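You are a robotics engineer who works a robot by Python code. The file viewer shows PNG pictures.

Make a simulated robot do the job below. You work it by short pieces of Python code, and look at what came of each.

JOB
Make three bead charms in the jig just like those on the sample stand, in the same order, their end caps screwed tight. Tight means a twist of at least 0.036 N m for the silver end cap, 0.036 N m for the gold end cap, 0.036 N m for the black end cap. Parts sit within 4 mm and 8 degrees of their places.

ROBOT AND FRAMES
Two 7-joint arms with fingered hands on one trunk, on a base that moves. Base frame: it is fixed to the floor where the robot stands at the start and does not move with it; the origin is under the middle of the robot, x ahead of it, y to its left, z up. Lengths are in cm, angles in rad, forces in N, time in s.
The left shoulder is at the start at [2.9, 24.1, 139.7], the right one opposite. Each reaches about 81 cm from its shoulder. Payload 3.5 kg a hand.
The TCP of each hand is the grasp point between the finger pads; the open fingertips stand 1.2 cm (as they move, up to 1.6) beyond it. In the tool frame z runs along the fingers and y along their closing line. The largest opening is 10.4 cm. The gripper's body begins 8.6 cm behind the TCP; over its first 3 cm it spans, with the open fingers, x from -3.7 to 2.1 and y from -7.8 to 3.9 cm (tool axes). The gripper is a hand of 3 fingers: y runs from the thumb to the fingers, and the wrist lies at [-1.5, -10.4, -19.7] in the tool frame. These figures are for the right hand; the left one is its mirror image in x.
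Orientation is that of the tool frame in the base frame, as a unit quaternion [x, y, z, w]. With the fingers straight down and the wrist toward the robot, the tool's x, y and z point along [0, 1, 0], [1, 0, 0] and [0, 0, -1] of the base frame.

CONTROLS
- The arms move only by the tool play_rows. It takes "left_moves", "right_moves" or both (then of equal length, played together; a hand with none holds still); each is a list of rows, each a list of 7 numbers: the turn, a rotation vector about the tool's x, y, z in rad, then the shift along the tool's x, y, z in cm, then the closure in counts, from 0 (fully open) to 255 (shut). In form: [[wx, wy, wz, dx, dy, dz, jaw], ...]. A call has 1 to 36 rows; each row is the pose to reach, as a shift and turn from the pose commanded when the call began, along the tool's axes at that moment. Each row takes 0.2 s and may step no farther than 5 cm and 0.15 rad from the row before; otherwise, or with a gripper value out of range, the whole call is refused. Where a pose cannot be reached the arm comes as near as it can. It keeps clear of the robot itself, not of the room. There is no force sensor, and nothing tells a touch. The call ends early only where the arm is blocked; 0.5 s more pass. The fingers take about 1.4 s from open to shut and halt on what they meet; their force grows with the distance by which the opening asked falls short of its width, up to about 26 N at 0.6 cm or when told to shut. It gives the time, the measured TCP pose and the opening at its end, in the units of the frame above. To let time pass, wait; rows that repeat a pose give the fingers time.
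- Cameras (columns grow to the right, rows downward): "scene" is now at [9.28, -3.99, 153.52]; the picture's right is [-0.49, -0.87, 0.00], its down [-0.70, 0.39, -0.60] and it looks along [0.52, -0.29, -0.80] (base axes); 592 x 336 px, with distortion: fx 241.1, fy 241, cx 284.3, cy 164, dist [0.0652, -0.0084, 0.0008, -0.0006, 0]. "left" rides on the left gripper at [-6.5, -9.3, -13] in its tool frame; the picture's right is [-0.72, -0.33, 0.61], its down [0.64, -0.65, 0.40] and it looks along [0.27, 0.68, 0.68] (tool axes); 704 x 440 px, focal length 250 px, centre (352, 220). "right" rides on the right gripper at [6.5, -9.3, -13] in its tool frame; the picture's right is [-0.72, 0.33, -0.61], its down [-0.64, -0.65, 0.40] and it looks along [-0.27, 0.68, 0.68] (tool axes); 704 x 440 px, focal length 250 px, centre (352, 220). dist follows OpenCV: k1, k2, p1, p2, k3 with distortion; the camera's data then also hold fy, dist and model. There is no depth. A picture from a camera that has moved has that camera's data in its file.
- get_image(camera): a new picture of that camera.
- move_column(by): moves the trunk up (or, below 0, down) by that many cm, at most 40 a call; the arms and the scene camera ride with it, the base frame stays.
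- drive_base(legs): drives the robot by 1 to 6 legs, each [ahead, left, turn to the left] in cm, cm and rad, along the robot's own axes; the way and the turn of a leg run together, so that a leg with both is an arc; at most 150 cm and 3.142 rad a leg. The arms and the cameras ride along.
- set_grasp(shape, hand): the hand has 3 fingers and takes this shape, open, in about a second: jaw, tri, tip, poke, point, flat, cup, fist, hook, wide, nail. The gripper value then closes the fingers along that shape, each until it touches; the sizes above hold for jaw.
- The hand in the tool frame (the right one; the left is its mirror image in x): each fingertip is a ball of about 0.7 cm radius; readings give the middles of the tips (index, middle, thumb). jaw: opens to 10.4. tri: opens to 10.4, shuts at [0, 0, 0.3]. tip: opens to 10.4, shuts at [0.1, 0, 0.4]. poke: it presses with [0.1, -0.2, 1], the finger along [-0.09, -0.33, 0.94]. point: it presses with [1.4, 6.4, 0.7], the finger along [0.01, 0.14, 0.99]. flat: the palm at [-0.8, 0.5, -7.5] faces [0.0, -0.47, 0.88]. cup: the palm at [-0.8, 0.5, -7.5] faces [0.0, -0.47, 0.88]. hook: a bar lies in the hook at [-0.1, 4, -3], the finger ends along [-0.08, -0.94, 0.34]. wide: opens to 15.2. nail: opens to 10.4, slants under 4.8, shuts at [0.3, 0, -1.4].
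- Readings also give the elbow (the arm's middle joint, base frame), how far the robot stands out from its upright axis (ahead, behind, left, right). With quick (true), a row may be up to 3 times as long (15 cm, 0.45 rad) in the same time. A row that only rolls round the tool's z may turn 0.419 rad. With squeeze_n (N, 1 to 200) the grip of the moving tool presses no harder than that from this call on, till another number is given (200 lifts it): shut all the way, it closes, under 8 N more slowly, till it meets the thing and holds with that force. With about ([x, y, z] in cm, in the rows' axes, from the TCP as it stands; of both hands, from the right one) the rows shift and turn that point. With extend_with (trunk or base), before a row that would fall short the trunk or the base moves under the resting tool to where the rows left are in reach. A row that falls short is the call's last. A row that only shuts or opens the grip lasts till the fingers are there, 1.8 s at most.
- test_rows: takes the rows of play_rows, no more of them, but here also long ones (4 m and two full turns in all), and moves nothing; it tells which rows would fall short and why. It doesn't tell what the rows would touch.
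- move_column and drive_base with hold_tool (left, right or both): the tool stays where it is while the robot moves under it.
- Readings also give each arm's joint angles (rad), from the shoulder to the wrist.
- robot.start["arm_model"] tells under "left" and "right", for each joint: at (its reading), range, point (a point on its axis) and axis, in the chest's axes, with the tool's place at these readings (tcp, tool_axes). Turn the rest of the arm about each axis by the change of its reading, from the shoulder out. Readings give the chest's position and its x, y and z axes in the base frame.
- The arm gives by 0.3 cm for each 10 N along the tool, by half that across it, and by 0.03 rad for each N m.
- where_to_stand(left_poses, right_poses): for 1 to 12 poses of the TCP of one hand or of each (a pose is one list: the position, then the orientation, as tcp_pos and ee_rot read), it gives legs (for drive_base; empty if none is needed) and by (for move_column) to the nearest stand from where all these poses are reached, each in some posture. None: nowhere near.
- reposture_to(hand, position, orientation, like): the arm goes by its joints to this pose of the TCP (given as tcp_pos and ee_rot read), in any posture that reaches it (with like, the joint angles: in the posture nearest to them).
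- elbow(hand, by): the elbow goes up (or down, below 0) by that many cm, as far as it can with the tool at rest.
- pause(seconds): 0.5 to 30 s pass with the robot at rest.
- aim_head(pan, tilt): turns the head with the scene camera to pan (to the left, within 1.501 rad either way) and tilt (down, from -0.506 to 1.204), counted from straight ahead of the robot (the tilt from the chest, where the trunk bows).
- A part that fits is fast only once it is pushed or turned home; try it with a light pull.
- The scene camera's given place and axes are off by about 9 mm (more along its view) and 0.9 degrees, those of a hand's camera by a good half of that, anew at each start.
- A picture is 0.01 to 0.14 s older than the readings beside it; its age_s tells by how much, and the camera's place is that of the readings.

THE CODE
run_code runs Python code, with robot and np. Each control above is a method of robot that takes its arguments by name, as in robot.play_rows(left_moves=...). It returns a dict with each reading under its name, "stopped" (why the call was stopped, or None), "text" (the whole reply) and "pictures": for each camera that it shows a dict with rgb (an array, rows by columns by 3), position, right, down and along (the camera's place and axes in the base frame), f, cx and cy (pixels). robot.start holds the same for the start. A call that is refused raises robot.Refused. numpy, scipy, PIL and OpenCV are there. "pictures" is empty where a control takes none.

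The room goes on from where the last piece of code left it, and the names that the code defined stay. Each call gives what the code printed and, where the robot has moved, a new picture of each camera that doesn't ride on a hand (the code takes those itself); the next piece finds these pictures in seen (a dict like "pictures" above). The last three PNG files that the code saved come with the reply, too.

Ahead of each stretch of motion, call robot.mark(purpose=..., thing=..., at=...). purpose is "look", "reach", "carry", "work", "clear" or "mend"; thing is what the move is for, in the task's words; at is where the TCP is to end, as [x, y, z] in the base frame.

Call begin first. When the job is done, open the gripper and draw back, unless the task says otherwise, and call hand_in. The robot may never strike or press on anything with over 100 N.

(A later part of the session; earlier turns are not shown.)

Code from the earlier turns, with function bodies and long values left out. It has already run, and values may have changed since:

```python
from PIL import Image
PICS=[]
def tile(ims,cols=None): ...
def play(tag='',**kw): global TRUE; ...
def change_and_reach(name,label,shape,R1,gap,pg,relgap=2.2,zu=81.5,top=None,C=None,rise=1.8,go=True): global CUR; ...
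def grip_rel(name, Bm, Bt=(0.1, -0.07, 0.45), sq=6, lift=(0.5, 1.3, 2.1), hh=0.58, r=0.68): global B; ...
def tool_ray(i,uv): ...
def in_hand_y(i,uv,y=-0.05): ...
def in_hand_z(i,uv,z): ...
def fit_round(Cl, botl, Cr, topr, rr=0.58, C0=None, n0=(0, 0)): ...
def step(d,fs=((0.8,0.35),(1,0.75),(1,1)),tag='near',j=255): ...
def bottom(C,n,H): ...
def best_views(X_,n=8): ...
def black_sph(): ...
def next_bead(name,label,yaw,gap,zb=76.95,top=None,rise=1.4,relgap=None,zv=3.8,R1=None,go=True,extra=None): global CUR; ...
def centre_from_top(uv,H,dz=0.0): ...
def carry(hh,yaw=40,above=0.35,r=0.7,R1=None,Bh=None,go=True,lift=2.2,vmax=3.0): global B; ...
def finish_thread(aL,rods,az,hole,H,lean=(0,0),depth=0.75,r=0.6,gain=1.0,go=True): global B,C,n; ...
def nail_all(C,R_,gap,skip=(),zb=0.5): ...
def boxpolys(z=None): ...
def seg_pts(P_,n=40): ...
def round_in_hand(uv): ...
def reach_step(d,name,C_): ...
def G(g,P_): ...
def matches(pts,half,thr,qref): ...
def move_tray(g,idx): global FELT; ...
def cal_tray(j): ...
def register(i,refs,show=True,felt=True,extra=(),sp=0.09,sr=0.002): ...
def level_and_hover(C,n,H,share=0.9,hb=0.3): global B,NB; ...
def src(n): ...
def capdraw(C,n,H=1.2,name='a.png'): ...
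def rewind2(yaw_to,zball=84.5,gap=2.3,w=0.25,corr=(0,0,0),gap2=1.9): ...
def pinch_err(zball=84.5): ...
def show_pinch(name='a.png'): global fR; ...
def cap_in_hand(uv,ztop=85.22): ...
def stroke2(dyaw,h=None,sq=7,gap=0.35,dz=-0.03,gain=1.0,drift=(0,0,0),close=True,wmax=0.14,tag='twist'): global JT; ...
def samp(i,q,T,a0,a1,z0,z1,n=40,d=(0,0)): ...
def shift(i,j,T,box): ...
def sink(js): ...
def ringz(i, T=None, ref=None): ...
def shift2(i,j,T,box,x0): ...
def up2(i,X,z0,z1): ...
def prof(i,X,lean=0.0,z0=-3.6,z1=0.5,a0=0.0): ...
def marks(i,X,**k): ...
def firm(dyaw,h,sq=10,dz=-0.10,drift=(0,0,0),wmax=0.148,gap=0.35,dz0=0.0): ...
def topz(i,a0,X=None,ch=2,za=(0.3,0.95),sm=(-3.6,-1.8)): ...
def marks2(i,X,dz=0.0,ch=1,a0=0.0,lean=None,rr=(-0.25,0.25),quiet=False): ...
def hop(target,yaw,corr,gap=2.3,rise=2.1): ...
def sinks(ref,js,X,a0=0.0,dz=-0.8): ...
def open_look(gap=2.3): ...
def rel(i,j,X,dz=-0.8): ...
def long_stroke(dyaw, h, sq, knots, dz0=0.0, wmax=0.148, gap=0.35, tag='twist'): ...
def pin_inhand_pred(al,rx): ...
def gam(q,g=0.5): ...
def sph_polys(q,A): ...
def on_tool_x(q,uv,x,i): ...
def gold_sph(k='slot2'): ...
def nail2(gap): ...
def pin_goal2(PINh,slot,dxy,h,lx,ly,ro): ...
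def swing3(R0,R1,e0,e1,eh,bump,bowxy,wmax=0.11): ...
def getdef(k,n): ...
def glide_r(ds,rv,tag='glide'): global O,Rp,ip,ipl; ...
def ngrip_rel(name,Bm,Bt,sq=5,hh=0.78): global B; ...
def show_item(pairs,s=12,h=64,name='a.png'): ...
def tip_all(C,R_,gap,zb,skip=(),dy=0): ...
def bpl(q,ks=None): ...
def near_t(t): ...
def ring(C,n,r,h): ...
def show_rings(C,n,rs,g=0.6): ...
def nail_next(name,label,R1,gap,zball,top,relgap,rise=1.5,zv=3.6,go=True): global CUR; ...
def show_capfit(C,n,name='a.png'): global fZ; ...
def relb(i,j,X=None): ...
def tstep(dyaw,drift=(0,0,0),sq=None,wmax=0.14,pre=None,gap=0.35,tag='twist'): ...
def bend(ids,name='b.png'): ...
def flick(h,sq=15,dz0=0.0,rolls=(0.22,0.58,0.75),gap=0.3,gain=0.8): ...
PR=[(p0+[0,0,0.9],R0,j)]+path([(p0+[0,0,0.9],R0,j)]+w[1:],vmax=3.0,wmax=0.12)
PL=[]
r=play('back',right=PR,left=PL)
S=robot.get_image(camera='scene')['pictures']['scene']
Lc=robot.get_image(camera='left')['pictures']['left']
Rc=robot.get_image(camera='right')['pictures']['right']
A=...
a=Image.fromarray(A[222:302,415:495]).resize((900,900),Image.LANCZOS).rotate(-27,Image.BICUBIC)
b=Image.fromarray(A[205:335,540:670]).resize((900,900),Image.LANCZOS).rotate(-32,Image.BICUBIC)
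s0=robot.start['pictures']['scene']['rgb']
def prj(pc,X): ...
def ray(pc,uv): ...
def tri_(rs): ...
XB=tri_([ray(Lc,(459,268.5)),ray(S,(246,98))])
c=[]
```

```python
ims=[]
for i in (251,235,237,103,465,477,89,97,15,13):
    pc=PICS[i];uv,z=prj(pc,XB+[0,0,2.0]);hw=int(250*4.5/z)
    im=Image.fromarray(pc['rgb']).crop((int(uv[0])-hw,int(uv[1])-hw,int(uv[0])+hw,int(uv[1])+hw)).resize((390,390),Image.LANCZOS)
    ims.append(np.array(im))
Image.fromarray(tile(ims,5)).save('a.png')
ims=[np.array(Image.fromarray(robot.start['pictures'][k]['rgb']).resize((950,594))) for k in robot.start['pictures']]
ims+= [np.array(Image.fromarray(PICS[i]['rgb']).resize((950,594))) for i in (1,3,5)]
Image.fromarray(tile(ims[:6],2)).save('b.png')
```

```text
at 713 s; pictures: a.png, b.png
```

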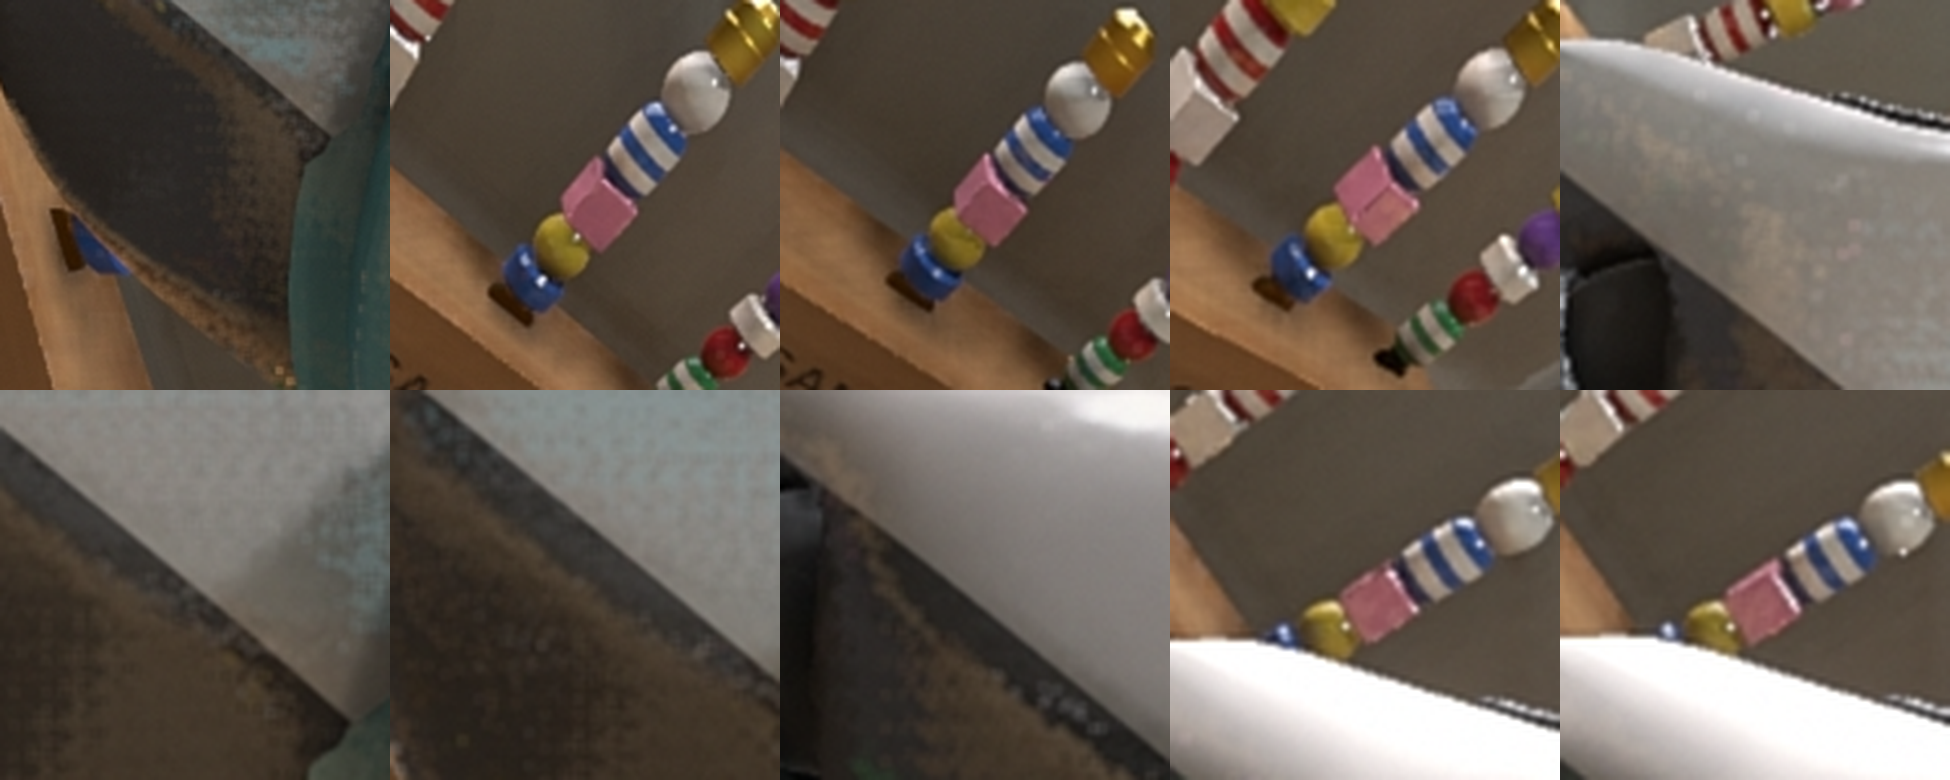

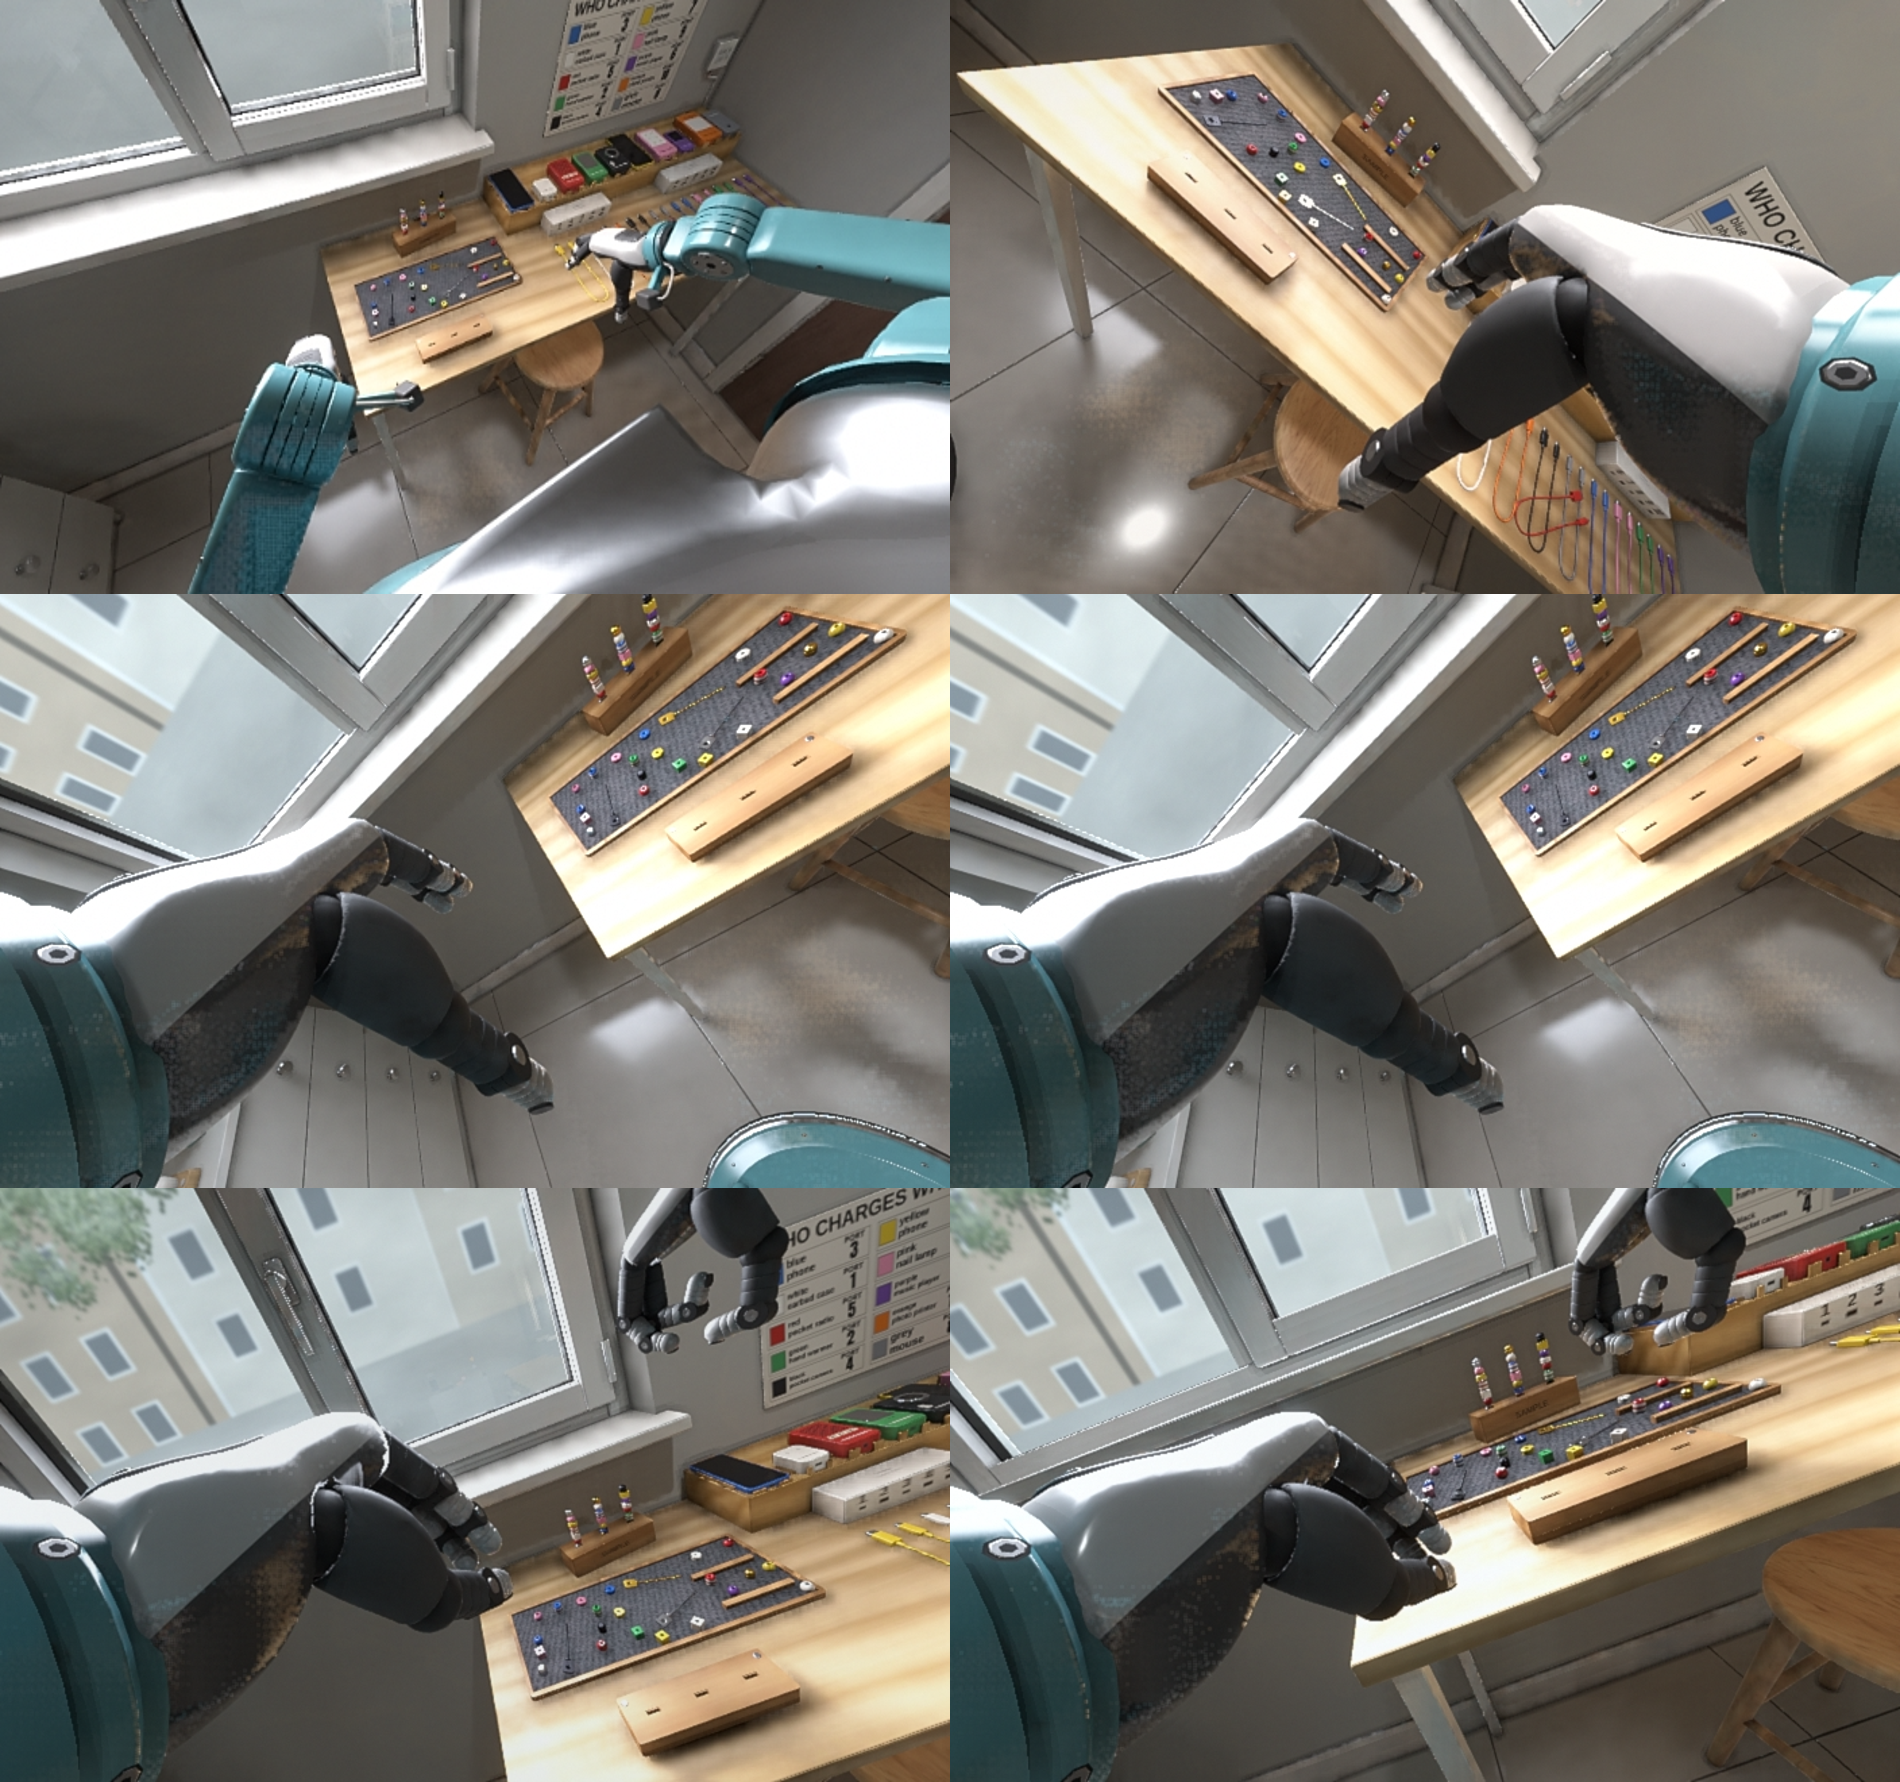

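Request:
hand_in()

```text
Handed in.
```

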